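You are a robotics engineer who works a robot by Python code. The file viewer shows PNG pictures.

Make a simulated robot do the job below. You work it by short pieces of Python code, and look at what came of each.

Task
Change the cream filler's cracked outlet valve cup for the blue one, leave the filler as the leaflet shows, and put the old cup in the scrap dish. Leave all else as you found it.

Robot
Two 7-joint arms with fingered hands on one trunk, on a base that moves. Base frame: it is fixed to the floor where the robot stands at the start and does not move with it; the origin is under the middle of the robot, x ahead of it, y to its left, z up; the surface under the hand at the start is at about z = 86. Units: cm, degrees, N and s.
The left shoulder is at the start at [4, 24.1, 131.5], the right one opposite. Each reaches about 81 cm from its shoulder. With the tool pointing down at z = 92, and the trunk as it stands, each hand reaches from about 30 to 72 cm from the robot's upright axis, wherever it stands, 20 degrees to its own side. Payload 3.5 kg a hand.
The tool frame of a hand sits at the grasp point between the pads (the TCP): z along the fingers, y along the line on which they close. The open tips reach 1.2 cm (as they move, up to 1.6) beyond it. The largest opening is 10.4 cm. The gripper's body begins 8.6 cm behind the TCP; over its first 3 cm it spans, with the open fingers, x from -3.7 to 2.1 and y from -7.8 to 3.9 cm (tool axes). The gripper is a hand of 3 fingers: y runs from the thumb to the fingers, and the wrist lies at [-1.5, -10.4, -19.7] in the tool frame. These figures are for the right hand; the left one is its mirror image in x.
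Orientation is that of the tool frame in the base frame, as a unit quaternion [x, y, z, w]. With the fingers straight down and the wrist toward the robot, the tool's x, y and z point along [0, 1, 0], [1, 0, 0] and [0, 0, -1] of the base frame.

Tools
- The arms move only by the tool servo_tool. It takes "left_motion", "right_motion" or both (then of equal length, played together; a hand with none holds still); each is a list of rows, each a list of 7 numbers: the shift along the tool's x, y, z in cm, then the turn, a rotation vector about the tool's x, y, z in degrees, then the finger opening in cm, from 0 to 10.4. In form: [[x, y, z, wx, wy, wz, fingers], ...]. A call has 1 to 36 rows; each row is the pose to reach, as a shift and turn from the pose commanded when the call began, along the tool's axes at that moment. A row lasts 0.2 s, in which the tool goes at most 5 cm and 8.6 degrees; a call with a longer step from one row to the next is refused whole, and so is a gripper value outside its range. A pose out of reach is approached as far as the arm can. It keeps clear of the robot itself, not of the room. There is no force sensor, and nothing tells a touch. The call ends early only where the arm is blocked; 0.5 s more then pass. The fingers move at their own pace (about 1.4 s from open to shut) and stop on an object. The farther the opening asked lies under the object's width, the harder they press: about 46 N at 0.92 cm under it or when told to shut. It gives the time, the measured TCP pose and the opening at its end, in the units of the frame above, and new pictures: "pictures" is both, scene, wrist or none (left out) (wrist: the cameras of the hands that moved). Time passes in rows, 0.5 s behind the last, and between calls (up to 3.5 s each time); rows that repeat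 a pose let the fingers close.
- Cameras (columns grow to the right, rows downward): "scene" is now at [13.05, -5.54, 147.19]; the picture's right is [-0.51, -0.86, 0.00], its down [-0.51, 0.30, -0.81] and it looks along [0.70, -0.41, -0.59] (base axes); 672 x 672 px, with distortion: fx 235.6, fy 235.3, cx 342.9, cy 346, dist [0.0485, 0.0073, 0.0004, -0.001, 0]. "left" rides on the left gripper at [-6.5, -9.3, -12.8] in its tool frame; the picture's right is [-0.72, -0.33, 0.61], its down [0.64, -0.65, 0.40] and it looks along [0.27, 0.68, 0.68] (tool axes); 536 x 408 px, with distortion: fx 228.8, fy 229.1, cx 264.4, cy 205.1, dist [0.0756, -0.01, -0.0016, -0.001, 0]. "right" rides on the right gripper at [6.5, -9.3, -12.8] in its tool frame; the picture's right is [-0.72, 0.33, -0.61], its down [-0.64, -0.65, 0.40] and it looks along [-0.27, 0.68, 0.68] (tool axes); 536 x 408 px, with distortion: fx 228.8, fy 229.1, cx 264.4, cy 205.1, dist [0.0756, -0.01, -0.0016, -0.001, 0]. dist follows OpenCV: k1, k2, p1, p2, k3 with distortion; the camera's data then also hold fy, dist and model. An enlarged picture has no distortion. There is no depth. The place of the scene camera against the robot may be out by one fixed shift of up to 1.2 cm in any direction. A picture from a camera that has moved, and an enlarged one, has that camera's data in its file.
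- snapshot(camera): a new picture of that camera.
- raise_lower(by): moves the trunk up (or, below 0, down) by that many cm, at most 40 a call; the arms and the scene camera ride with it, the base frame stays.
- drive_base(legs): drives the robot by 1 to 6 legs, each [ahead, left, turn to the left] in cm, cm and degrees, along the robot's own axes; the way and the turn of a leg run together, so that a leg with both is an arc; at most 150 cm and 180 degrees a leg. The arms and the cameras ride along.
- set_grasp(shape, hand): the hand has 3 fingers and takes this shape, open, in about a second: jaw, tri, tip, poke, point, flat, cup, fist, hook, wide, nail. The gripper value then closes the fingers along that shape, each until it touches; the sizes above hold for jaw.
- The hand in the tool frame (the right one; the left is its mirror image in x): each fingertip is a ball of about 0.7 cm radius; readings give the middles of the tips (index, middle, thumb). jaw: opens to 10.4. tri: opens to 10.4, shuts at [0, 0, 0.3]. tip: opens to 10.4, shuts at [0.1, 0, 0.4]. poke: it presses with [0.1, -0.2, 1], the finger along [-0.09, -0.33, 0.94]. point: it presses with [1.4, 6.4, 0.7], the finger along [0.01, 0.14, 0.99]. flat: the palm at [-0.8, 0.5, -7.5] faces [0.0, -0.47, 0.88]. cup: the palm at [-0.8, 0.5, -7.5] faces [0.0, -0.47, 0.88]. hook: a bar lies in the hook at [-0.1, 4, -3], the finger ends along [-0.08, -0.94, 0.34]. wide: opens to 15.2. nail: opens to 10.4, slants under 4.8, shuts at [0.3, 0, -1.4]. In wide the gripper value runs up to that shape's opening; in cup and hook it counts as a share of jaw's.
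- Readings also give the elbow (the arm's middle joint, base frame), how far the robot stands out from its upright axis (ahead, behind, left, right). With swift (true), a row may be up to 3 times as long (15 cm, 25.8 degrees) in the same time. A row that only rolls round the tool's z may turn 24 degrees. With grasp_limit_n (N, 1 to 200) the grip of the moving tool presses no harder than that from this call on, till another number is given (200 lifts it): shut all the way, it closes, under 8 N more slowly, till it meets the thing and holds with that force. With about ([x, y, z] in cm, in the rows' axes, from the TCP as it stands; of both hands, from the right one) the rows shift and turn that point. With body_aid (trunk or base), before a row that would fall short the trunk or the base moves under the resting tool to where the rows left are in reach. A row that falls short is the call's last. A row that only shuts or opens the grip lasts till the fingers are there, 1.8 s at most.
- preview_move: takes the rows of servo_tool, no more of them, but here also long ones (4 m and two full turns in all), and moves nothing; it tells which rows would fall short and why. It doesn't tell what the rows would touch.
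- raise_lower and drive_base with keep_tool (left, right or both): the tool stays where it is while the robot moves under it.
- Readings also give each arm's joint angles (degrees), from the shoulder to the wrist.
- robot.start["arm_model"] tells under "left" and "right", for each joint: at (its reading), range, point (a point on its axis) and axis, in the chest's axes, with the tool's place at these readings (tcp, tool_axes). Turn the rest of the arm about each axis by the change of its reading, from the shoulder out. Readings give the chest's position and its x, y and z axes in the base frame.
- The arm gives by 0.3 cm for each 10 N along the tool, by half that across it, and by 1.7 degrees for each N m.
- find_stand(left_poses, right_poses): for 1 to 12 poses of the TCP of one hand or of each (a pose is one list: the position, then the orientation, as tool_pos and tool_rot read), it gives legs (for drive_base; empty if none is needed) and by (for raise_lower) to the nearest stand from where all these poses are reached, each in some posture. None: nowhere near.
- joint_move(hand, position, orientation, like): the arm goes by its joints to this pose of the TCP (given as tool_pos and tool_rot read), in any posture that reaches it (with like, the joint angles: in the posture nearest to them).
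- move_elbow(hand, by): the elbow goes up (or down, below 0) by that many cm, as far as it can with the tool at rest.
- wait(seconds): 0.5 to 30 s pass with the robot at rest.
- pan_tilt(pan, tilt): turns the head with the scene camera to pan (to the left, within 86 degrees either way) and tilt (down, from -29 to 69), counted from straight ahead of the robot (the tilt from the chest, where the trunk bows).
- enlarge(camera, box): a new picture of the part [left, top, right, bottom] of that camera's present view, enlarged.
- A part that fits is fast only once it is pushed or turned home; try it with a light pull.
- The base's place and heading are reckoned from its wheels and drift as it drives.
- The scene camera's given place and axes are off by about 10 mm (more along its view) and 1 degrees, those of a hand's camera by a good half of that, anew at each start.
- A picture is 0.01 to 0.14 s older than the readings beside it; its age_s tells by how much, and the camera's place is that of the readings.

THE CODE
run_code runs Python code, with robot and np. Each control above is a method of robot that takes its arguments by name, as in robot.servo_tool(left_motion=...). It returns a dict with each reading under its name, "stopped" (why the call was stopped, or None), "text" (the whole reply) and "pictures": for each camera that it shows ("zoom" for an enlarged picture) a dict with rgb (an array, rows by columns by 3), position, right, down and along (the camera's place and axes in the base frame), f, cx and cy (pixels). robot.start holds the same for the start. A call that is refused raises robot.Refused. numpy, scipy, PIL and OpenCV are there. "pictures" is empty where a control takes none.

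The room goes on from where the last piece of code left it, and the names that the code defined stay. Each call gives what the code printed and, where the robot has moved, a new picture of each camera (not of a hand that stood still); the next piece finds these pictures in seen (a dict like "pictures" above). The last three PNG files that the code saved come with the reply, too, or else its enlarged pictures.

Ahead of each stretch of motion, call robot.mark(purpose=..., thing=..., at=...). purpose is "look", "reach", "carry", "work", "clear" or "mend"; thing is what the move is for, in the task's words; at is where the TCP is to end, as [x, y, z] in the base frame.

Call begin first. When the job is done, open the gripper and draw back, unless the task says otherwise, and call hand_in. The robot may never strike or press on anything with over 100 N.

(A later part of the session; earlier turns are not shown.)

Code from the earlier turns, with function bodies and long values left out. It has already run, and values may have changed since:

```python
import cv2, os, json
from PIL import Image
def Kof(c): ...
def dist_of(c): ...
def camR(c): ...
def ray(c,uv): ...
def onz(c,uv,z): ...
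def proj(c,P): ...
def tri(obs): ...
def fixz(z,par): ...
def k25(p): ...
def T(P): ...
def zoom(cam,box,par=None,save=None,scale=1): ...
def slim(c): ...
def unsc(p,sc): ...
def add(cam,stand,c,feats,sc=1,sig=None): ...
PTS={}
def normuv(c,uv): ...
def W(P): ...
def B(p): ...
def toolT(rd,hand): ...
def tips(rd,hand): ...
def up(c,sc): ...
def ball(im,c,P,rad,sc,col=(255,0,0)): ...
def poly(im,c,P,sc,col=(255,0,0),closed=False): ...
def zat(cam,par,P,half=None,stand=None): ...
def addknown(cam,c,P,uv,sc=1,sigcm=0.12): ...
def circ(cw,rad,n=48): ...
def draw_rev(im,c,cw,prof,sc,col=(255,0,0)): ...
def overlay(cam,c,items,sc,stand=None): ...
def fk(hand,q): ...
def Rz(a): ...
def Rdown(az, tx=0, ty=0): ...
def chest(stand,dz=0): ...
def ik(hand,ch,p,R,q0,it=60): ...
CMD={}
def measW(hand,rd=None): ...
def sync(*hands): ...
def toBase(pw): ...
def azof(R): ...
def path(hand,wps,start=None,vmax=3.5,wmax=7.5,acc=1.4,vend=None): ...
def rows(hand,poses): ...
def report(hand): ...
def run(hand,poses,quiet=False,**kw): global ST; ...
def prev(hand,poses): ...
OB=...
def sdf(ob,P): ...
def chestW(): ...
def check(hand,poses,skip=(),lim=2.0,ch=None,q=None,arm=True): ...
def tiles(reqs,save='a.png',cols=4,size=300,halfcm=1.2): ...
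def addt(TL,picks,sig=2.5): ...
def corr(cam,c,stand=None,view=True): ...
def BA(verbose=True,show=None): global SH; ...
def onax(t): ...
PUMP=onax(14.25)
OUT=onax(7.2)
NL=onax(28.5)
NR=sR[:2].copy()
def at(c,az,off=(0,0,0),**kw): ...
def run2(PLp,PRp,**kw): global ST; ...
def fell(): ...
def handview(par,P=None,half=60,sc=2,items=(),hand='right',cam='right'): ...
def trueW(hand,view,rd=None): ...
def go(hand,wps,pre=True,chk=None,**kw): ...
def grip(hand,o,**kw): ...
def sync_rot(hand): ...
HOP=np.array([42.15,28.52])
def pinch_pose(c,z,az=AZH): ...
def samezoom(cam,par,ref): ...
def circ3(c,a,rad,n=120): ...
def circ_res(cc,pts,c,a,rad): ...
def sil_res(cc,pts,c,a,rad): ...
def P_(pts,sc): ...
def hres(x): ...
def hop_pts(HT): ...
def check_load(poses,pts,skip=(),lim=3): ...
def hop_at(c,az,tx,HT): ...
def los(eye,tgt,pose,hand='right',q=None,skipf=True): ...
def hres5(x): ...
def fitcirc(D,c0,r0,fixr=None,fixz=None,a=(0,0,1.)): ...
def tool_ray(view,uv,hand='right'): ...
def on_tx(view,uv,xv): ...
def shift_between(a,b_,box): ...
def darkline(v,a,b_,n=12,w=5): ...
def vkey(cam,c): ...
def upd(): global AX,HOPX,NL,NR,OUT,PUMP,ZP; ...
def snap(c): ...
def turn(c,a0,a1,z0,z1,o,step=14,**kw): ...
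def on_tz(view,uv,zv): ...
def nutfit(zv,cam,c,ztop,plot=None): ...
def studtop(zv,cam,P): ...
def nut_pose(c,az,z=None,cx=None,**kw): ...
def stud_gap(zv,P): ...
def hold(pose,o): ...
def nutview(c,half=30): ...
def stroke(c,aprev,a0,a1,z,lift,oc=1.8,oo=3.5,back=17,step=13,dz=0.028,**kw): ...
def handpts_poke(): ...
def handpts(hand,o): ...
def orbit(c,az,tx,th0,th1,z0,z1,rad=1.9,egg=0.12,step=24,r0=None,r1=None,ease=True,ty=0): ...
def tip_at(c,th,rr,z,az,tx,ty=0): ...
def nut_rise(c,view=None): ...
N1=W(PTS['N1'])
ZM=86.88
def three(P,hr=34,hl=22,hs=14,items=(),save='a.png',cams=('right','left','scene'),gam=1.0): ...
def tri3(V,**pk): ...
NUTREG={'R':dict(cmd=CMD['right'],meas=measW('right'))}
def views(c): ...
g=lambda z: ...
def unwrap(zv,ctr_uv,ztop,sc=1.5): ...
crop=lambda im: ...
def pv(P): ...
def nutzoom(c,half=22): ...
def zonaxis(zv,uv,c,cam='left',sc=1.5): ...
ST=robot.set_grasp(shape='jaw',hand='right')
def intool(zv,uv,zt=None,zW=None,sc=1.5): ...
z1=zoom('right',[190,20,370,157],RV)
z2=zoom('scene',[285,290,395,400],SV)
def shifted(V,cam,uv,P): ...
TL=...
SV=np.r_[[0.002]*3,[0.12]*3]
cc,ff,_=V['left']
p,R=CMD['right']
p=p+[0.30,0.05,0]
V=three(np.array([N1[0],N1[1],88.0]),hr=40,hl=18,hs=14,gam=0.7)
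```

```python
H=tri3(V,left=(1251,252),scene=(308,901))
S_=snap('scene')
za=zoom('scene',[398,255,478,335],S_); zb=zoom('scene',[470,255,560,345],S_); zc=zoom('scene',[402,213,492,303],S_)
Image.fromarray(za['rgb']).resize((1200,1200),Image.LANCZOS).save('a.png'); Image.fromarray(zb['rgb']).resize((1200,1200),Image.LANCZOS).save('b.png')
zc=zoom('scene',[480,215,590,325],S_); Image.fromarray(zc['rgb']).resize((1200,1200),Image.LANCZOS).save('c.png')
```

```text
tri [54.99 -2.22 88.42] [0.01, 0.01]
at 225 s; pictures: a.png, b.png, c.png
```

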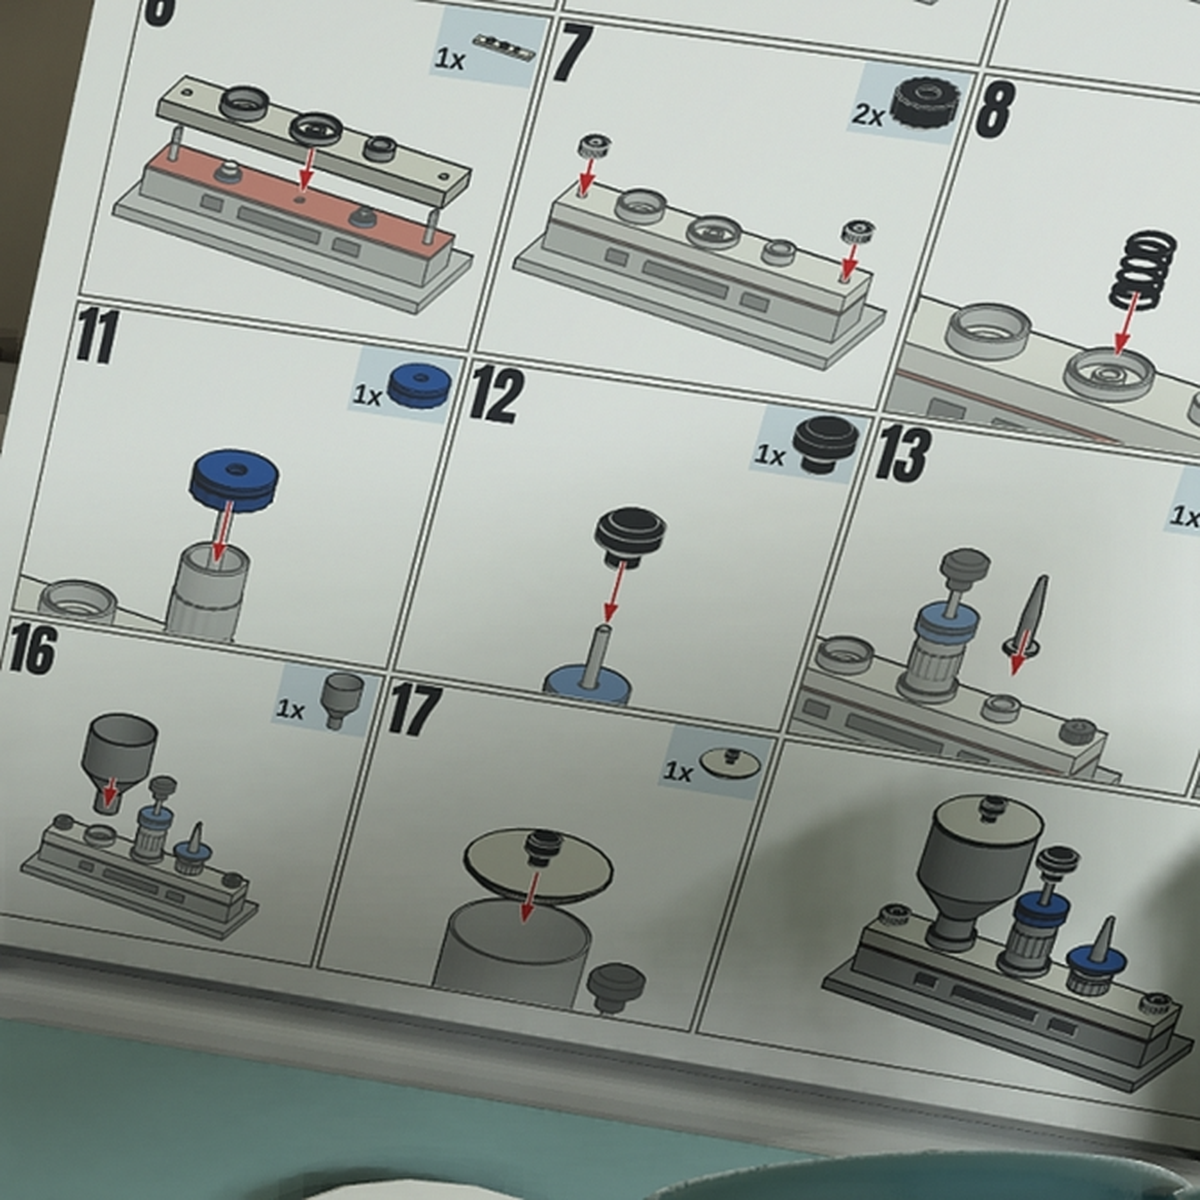

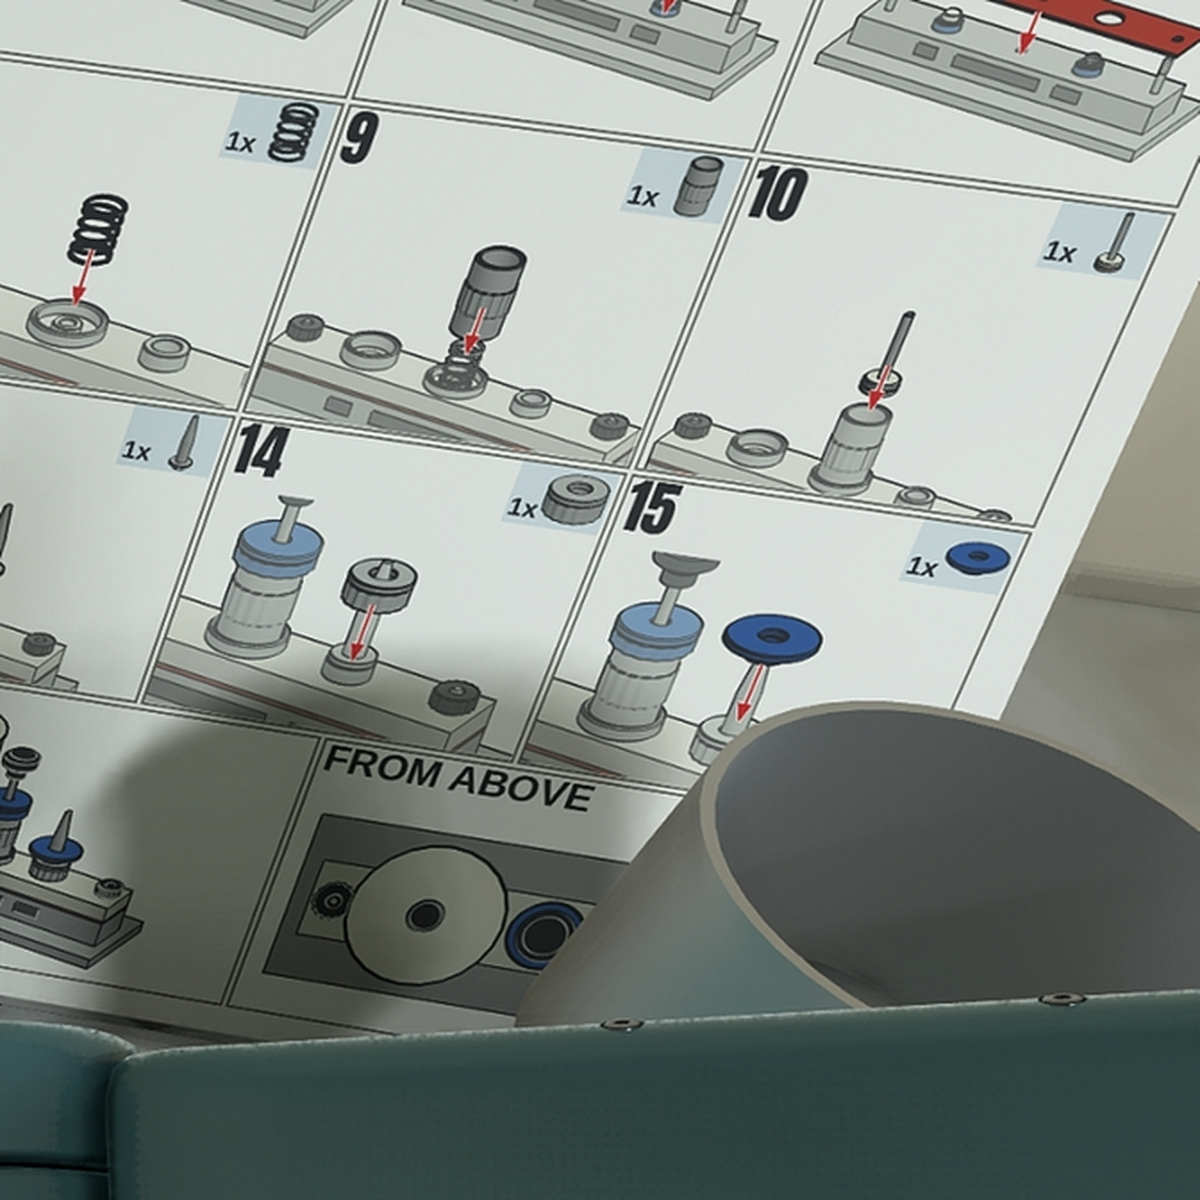

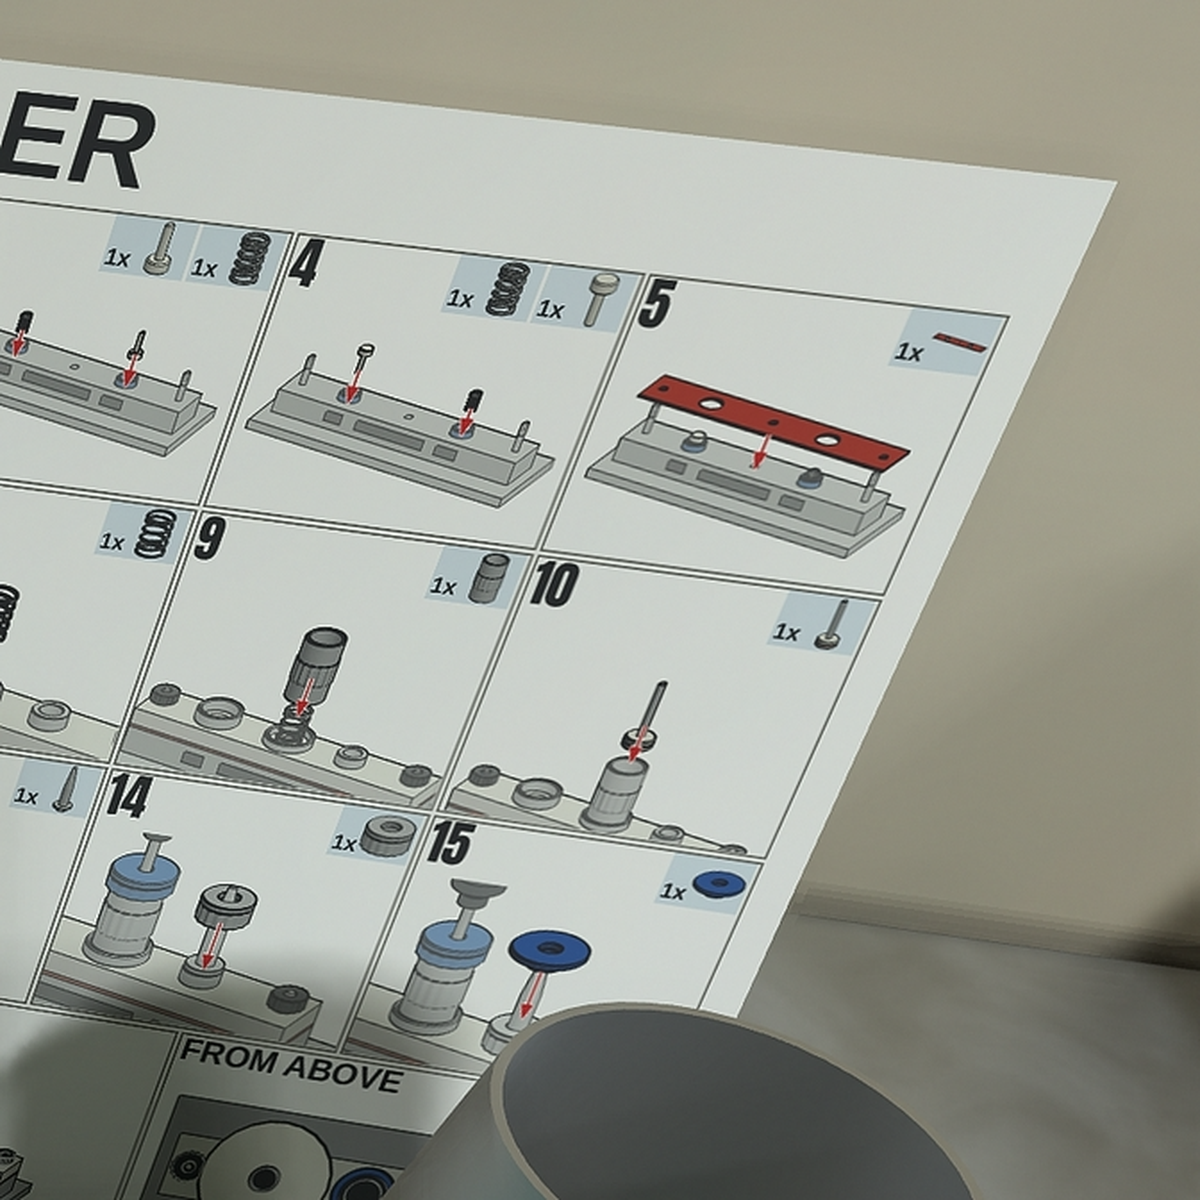

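```python
L_=snap('left'); zl=zoom('left',[410,0,536,96],L_); cc=corr('left',zl)
p,R=measW('right'); sc=3
im=np.array(Image.fromarray(zl['rgb']).resize((536*sc,408*sc),Image.LANCZOS))
for zt in range(-9,1):
    for yt in range(-5,7):
        uv=proj(cc,B(p+R@np.array([0,yt,zt])))*sc
        cv2.circle(im,(int(uv[0]),int(uv[1])),3 if (yt and zt%5) else 6,(255,0,0),-1)
Image.fromarray(im).save('a.png')
zs_=zat('scene',S_,B(p+[0,0,5]),half=34); cc=corr('scene',zs_); sc=1.6
im=np.array(Image.fromarray(zs_['rgb']).resize((int(672*sc),)*2,Image.LANCZOS))
for zt in range(-9,1):
    for yt in range(-5,7):
        uv=proj(cc,B(p+R@np.array([0,yt,zt])))*sc
        cv2.circle(im,(int(uv[0]),int(uv[1])),2 if (yt and zt%5) else 5,(255,0,0),-1)
Image.fromarray(im).save('b.png')
```

```text
at 225 s; pictures: a.png, b.png
```

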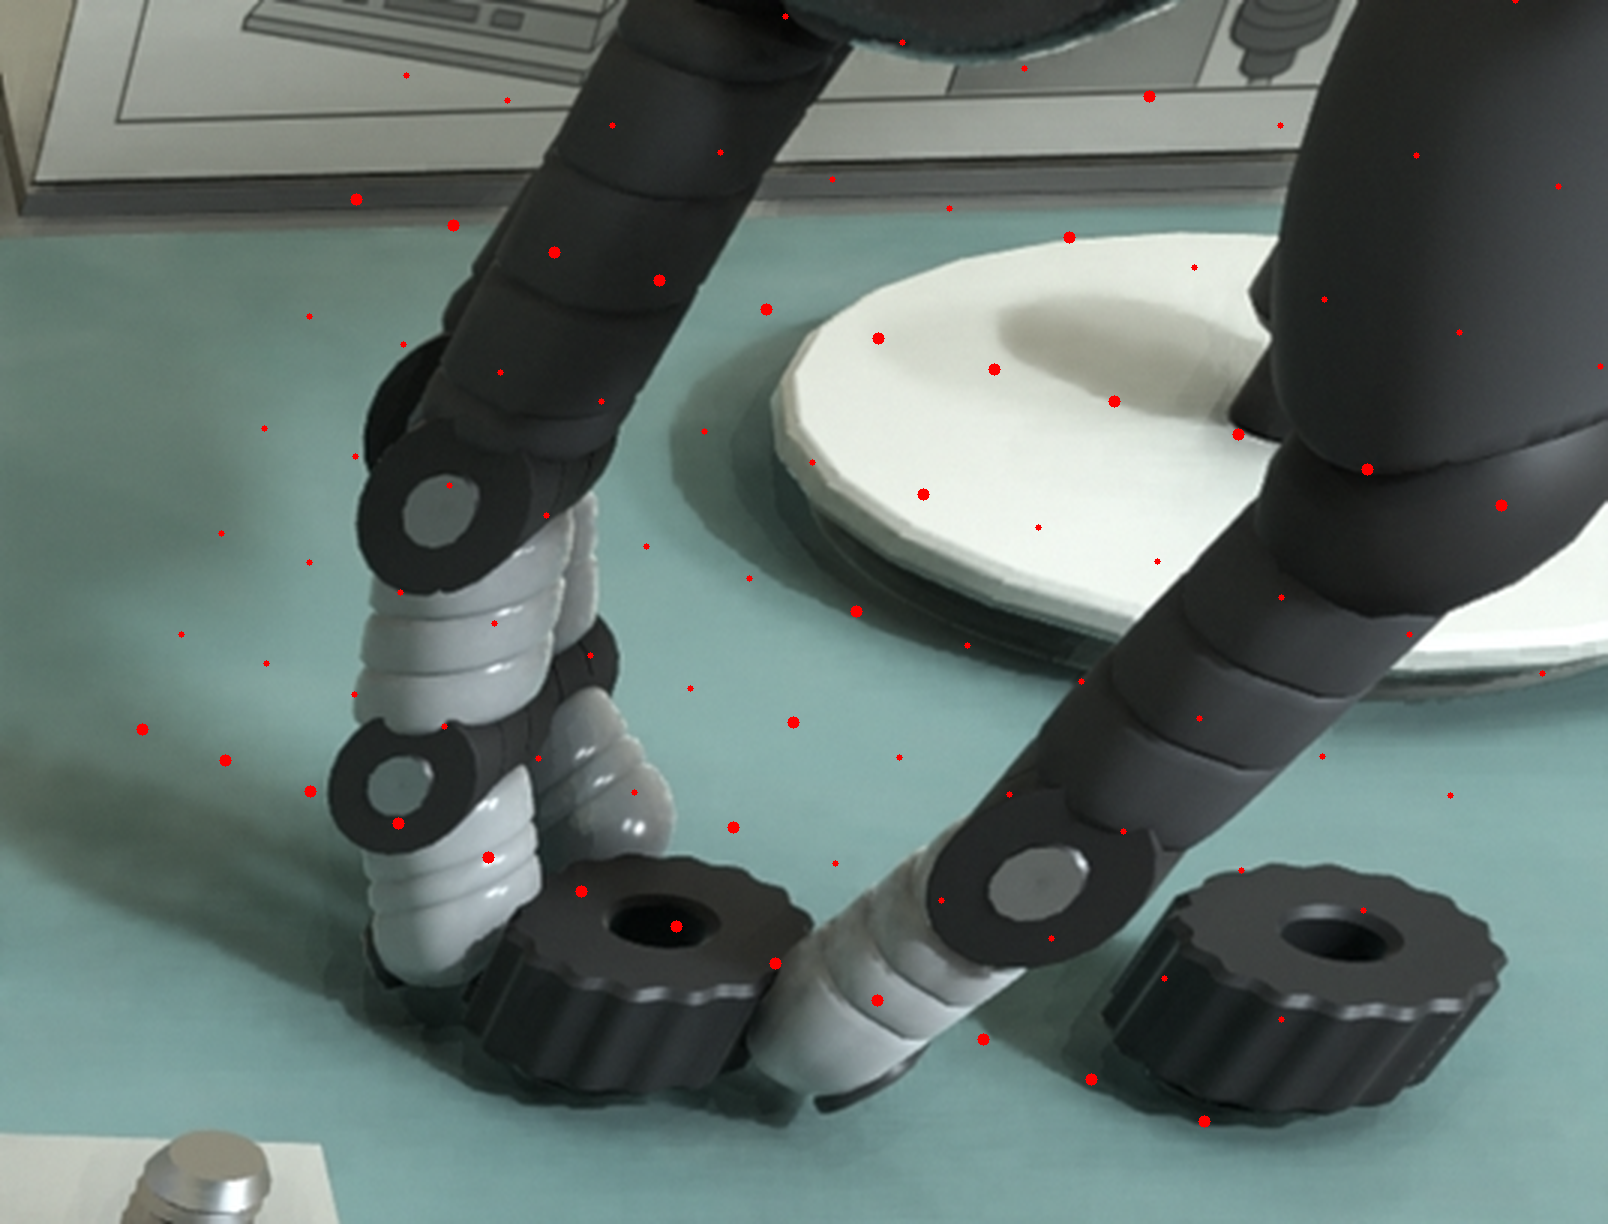

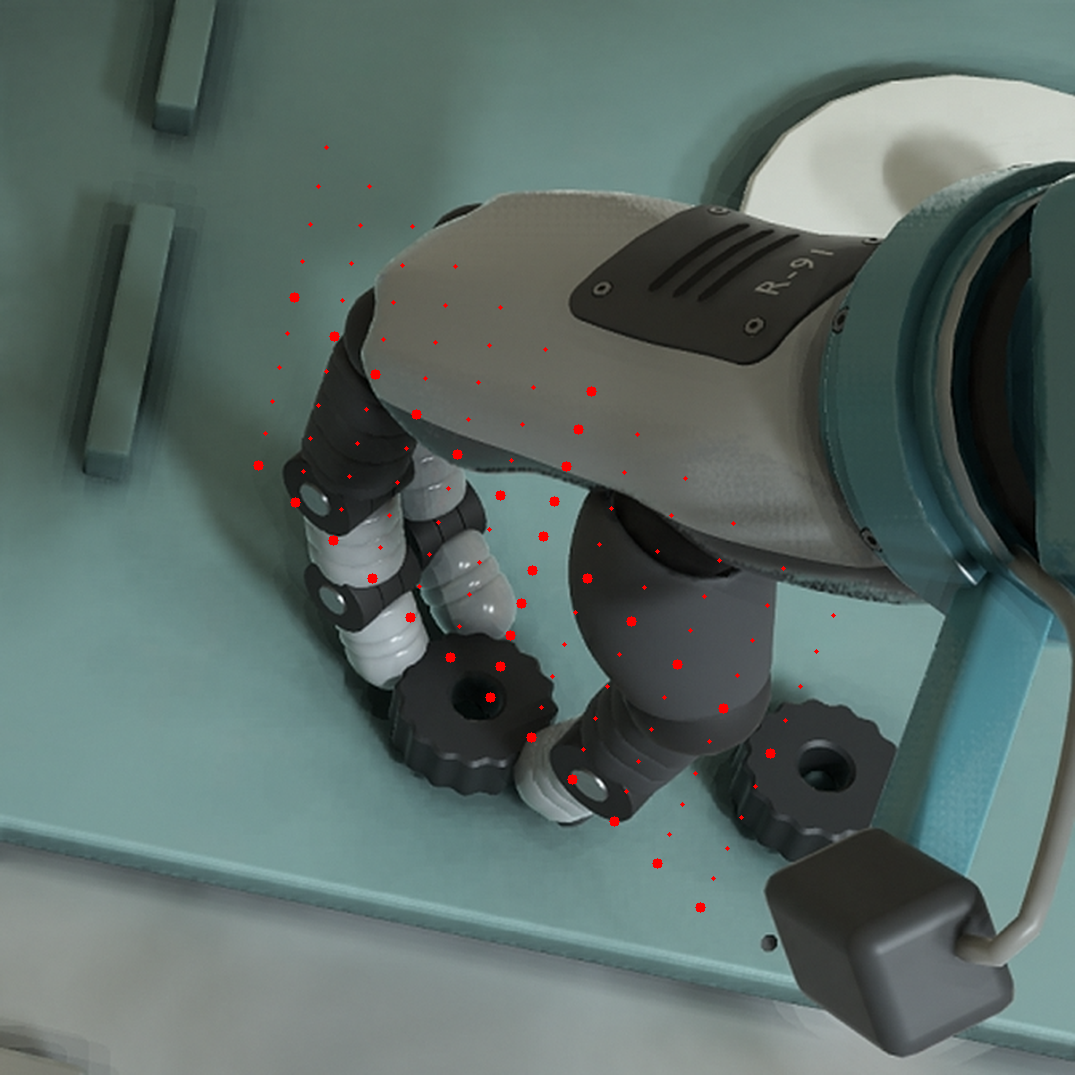

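```python
cS=corr('scene',z2); cR=corr('right',z1)
for s_,r_ in (((555,575),(383,604)),((578,578),(386,637)),((615,440),(603,708)),((316,530),(305,300)),((113,492),(250,80))):
    P,e=tri([(cS,P_(s_,1.5)),(cR,P_(r_,2))]); print(W(P),e)
ZR=87.75
RAILS=[]
for q in ([(171,361),(191,363),(134,495),(113,492)],[(365,396),(387,398),(338,533),(316,530)],[(594,437),(615,440),(578,578),(555,575)],[(802,476),(823,478),(794,620),(772,617)]):
    Q=np.array([W(onz(cS,P_(u,1.5),B((0,0,ZR))[2])) for u in q]); RAILS.append(Q); print(np.round(Q[:,:2],2).tolist())
print(PUMP,OUT,HOP,AX)
items=[(PUMP,[(2.4,100.3),(2.4,98.5),(1.9,97.2),(1.9,94.9),(2.4,93.3),(1.75,98)])]
zp=zat('left',L_,B((*PUMP,97)),half=62); Image.fromarray(overlay('left',zp,items,2.5)).save('a.png')
items=[(PUMP,[(2.4,100.3),(2.4,98.5),(1.5,106.4),(2.05,105.8),(2.05,104.6)])]
zp2=zat('scene',S_,B((*PUMP,101)),half=26); Image.fromarray(overlay('scene',zp2,items,1.5)).save('b.png')
```

```text
[59.35 12.14 87.81] [0.02, 0.02]
[59.36 11.42 87.75] [0.04, 0.04]
[65.13 11.32 87.86] [0.05, 0.05]
[59.47 20.09 87.81] [0.0, 0.0]
[59.61 27.05 87.78] [0.01, 0.01]
[[65.54, 26.97], [65.59, 26.27], [59.65, 26.34], [59.62, 27.06]]
[[65.4, 20.01], [65.47, 19.26], [59.54, 19.37], [59.51, 20.1]]
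[[65.26, 12.03], [65.28, 11.31], [59.41, 11.41], [59.37, 12.15]]
[[65.07, 4.97], [65.13, 4.28], [59.24, 4.44], [59.21, 5.13]]
[41.79 20.49] [41.53 13.5 ] [42.15 28.52] [0.04 1.  ]
at 225 s; pictures: a.png, b.png
```

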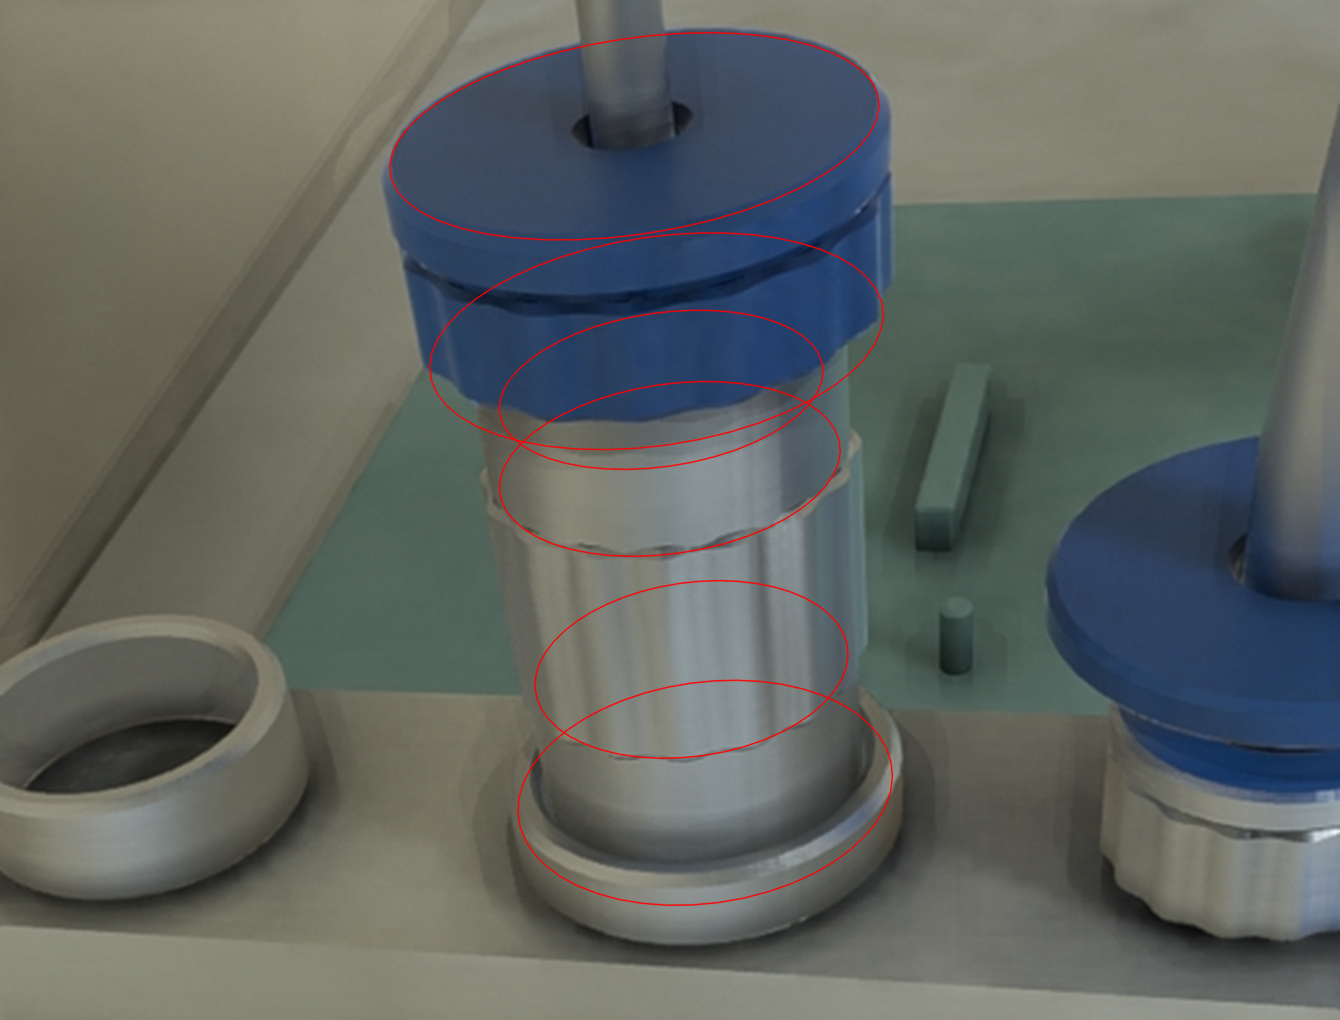

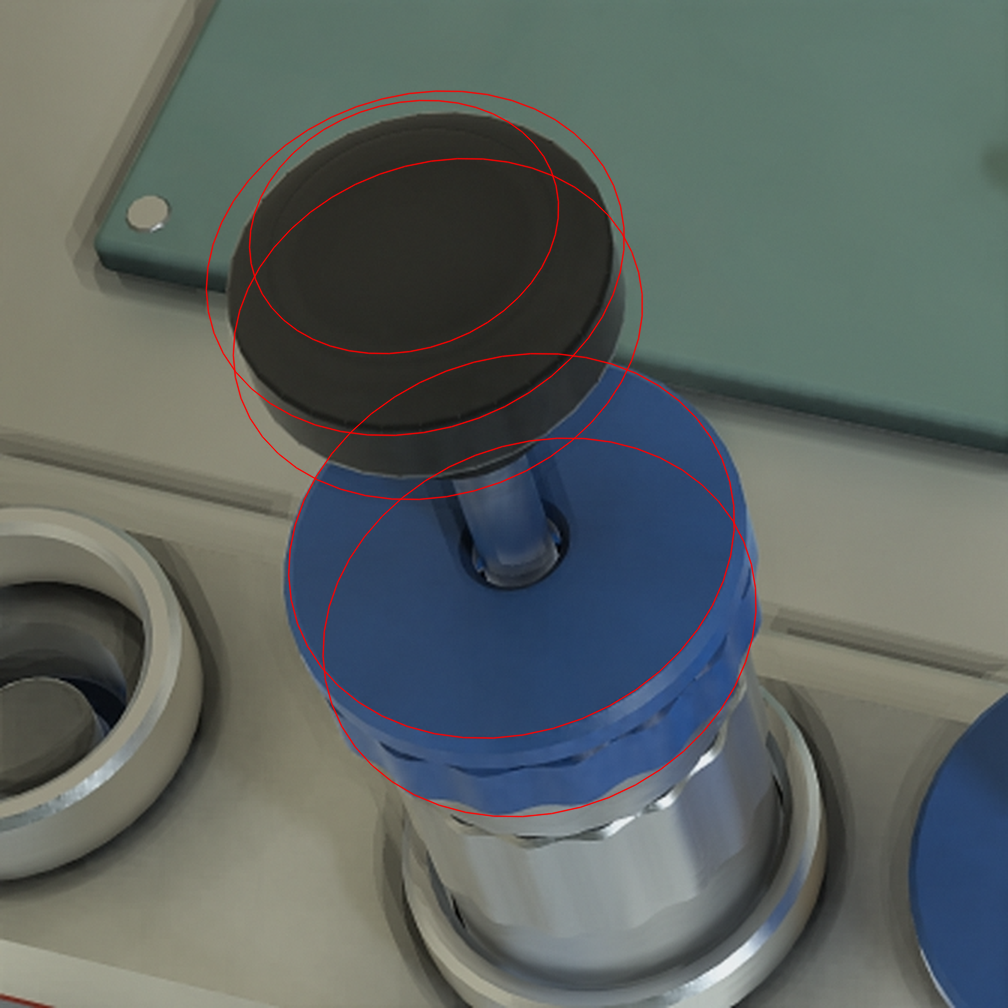

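```python
PUMPc=np.array([41.83,20.47]); ZR=87.8
def inner(o):
    d=(o-2.7)*0.08; S=[((0.2,-3.3-d,-7.1),2.0),((0.2,-3.0-d,-7.9),2.0),((0.2,-3.9-d,-6.4),2.0)]
    for x in (-1.8,-0.7,0.4,1.4):
        for y in (-1,0,1,2): S.append(((x,y+0.47,-7.5+(y-0.5)*0.53-0.88),1.0))
    for x in (0.6,-1.1):
        for z,y in ((-7,3.0),(-6,3.35),(-5,3.65),(-4,3.95)): S.append(((x,y+(o-2.7)*0.02*(8+z),z),1.0))
    return np.array([s[0] for s in S]),np.array([s[1] for s in S])
OB['knob']=('c',*PUMPc,1.9,104.7,106.15); OB['pump']=('c',*PUMPc,2.5,98.7,100.3); OB['barrel']=('c',*PUMPc,2.1,92,98.7)
def cap_pose(c,zb,az,ty,tx=0,off=(-0.02,0.1,0.35)): return at((c[0],c[1],zb),az,off,tx=tx,ty=ty)
for az,ty,tx in ((250,0,0),(250,22,0),(250,-22,0),(250,22,4),(250,22,-4),(250,28,0),(240,25,0),(262,25,0)):
    w=cap_pose(PUMPc,99.52,az,ty,tx); C,r=inner(4.6); d=sdf(OB['knob'],C@w['R'].T+w['p'])-r
    print(az,ty,tx,'thenar %.2f palm %.2f fing %.2f'%(d[:3].min(),d[3:19].min(),d[19:].min()),'wrist',w['p']+w['R']@[-1.5,-10.4,-19.7],'cam',w['p']+w['R']@[6.5,-9.3,-12.8])
```

```text
250 0 0 thenar -0.15 palm 0.40 fing 0.32 wrist [ 39.63  10.1  119.57] cam [ 32.49  13.87 112.67]
250 22 0 thenar 0.52 palm 0.60 fing 0.81 wrist [ 46.59   7.57 117.56] cam [ 37.56  12.02 114.15]
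250 -22 0 thenar 0.75 palm 0.61 fing 0.63 wrist [ 32.47  12.7  118.66] cam [ 28.31  15.39 109.27]
250 22 4 thenar 0.19 palm 0.80 fing 1.16 wrist [ 47.18   8.81 118.22] cam [ 38.02  12.92 114.76]
250 22 -4 thenar 0.88 palm 0.51 fing 0.51 wrist [ 46.     6.37 116.79] cam [ 37.11  11.16 113.48]
250 28 0 thenar 0.95 palm 0.85 fing 1.22 wrist [ 48.31   6.94 116.53] cam [ 39.01  11.49 114.19]
240 25 0 thenar 0.73 palm 0.70 fing 1.01 wrist [ 45.08   6.47 117.07] cam [ 36.83  12.51 114.19]
262 25 0 thenar 0.73 palm 0.70 fing 1.01 wrist [ 50.09   8.71 117.07] cam [ 40.17  11.21 114.19]
at 225 s; pictures: none, as the robot has not moved
```

```python
NUTREG['L']=dict(cmd=CMD['right'],meas=measW('right'))
OB['nutLp']=('c',55.0,-2.2,1.4,86,88.4)
AZP,TYP=250,24
wC=cap_pose(PUMPc+[-0.05,-0.05],99.62,AZP,TYP); u=np.array([np.cos(np.radians(AZP+90)),np.sin(np.radians(AZP+90)),0])
p,R=CMD['right']
robot.mark(purpose='clear',thing='left thumb nut',at=toBase(p+[0,0,3]))
P1=[(p+[0,0,-0.05],R,3.4)]
P2=path('right',[dict(p=p+[0,0,3],o=3.4,b=2),dict(p=(53,10,98),R=Rdown(242,ty=16),o=5.5,b=5),dict(p=wC['p']+u*6,R=wC['R'],o=6.6,b=2.5),dict(wC,o=6.6,v=2)],start=P1[-1],vmax=4)
check('right',P1+P2,skip=('nutLp','mat','table'),lim=2.5); pv(P1+P2)
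C,r=inner(6.6); print([round((sdf(OB['knob'],C@R_.T+p_)-r).min(),2) for p_,R_,o in P2[-6:]])
```

```text
14 rows; clearances {'nutRp': (1.77, 'thumb', 0), 'pump': (0.66, 'fing', 12), 'nozzle': (0.65, 'thumb', 12), 'knob': (0.65, 'fing', 13), 'barrel': (1.23, 'fing', 13)} ik err 0.02 end q [74.0, 34.0, -93.0, 106.0, 67.0, -38.0, 41.0]
every row is in reach
right fingertips at the last pose, as now bent (base frame): [[62.3, -8.7, 99.7], [63.2, -10.1, 99.1], [60.2, -11.7, 99.6]]
[np.float64(7.08), np.float64(5.34), np.float64(3.89), np.float64(2.31), np.float64(1.06), np.float64(0.69)]
at 225 s; pictures: scene
```

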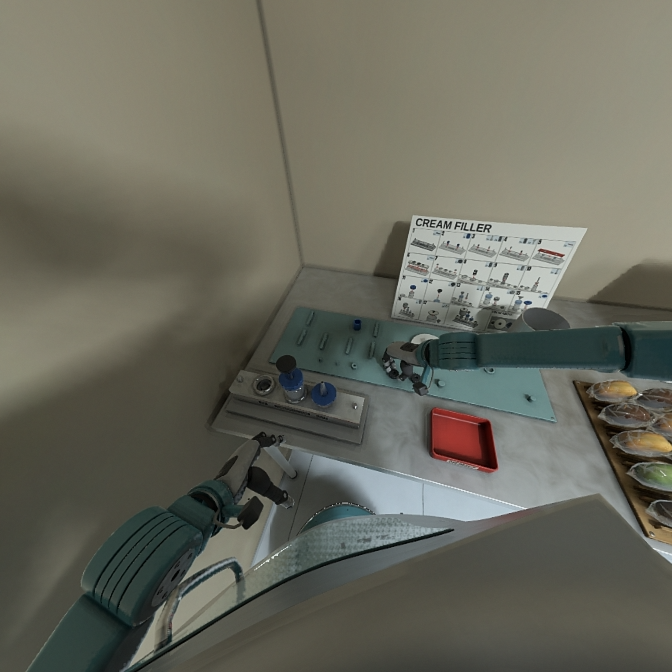

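```python
RC=np.mean([Q.mean(0) for Q in RAILS],0); rd=RAILS[0].mean(0)-RAILS[3].mean(0); print(RC,np.degrees(np.arctan2(rd[1],rd[0])),np.degrees(np.arctan2(AX[1],AX[0])))
P2=path('right',[dict(p=p+[0,0,3],o=3.4,b=2),dict(p=(53,10,98),R=Rdown(242,ty=16),o=5.8,b=5),dict(p=wC['p']+u*6,R=wC['R'],o=6.8,b=2.5),dict(wC,o=6.8,v=2)],start=P1[-1],vmax=4)
P3=path('right',[dict(p=wC['p']+[0,0,5]),dict(p=(62.8,15.7,103)),dict(p=(62.8,15.7,96.7))],start=P2[-1])
pv(P1+P2+P3); check('right',P3,skip=('pump','knob','barrel','nozzle'))
run('right',P1+P2[:3],quiet=True) if False else None
robot.mark(purpose='reach',thing='top plate (by the pump cap)',at=toBase(wC['p']))
run('right',P1+P2)
V=three(np.array([*PUMPc,100.5]),hr=85,hl=60,hs=34,gam=0.8)
```

```text
[62.39 15.69 87.75] 88.85468982952997 87.95968856721504
every row is in reach
right fingertips at the last pose, as now bent (base frame): [[79.4, -21.6, 96.6], [80.4, -22.9, 96.0], [77.3, -24.6, 96.4]]
12 rows; clearances {} ik err 0.01 end q [69.0, 28.0, -78.0, 53.0, 111.0, -52.0, -27.0]
>> ["right joints allow a turn about the tool's z of: [160.0, -10.0]"]
right t=228.9 tcp [41.75 20.13 99.7 ] az 249.8 err [-0.11 -0.16 -0.25] rot [ 0.   -0.27 -0.21] open 6.68 elbow [ 50. -20. 123.] q [74.0, 34.0, -93.0, 106.0, 66.0, -38.0, 42.0] stopped None
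at 229 s; pictures: scene, right, a.png
```

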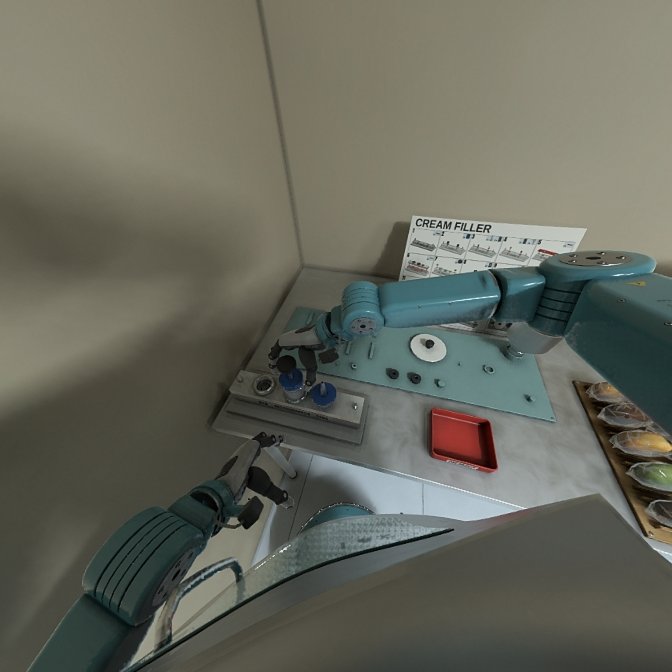

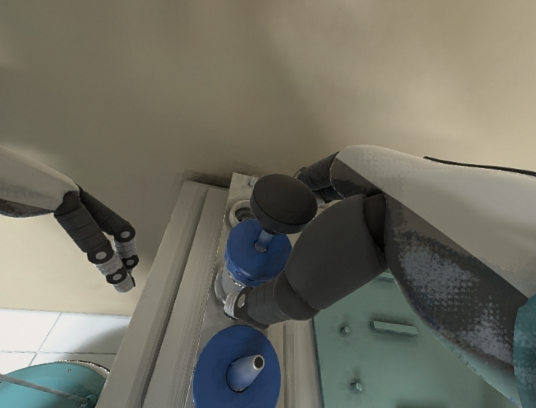

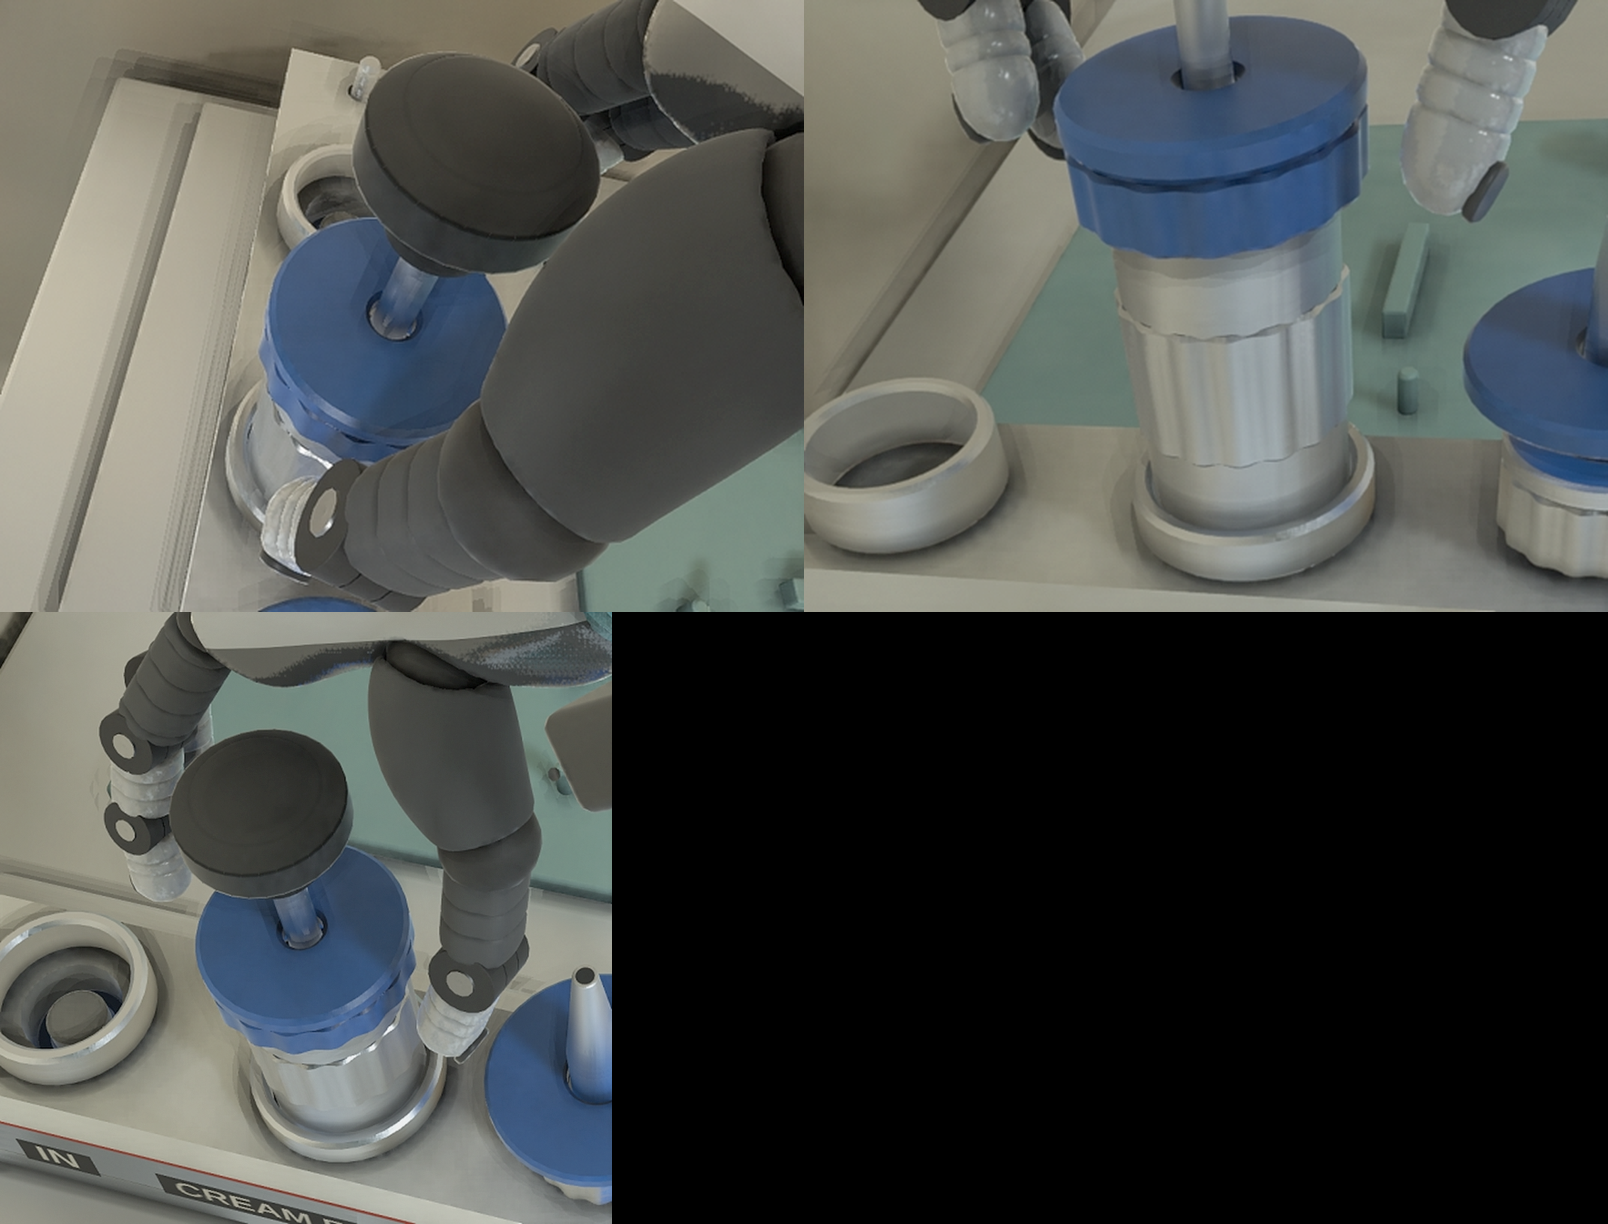

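```python
cap=tri3(V,right=(395,315),left=(1208,74),scene=(303,931))
ix=tri3(V,left=(1001,104),scene=(160,870)); th=tri3(V,left=(1441,174),scene=(448,1027))
pm,Rm=measW('right'); ft=np.array(ST['right_fingertips']); print(ft); print(ft@Rm.T+pm)
print('cap in tool (own cam)',intool(V['right'][2],(395,315),zW=cap[2]))
print('cap in tool meas',(cap-pm)@Rm, 'cmd',CMD['right'][0])
```

```text
tri [ 41.72  20.42 100.35] [0.04, 0.05, 0.04]
tri [42.91 24.56 99.69] [0.05, 0.05]
tri [40.45 16.62 99.41] [0.03, 0.03]
[[ 0.61  4.1   0.43]
 [-1.13  4.11  0.38]
 [ 0.03 -4.04  0.3 ]]
[[42.48 24.23 99.56]
 [44.   23.68 98.9 ]
 [40.22 16.39 99.43]]
cap in tool (own cam) [ 0.35  0.24 -0.56]
cap in tool meas [ 0.38  0.26 -0.55] cmd [41.86 20.28 99.95]
at 229 s; pictures: none, as the robot has not moved
```

```python
p,R=CMD['right']; p=p+[0,0,0.25]+R[:,1]*0.14
run('right',[(p,R,5.8),(p,R,4.0)])
V=three(np.array([*PUMPc,100.5]),hr=85,hl=60,hs=34,gam=0.8)
print(ST['right_fingertips'])
```

```text
>> ["right joints allow a turn about the tool's z of: [160.0, -10.0]"]
right t=230.3 tcp [ 41.94  20.41 100.29] az 249.9 err [ 0.03 -0.    0.09] rot [ 0.02 -0.15 -0.1 ] open 3.59 elbow [ 50. -20. 123.] q [74.0, 34.0, -93.0, 106.0, 66.0, -38.0, 42.0] stopped None
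[[0.62, 2.64, 0.44], [-1.03, 2.53, 0.38], [-0.01, -2.84, 0.33]]
at 230 s; pictures: scene, right, a.png
```

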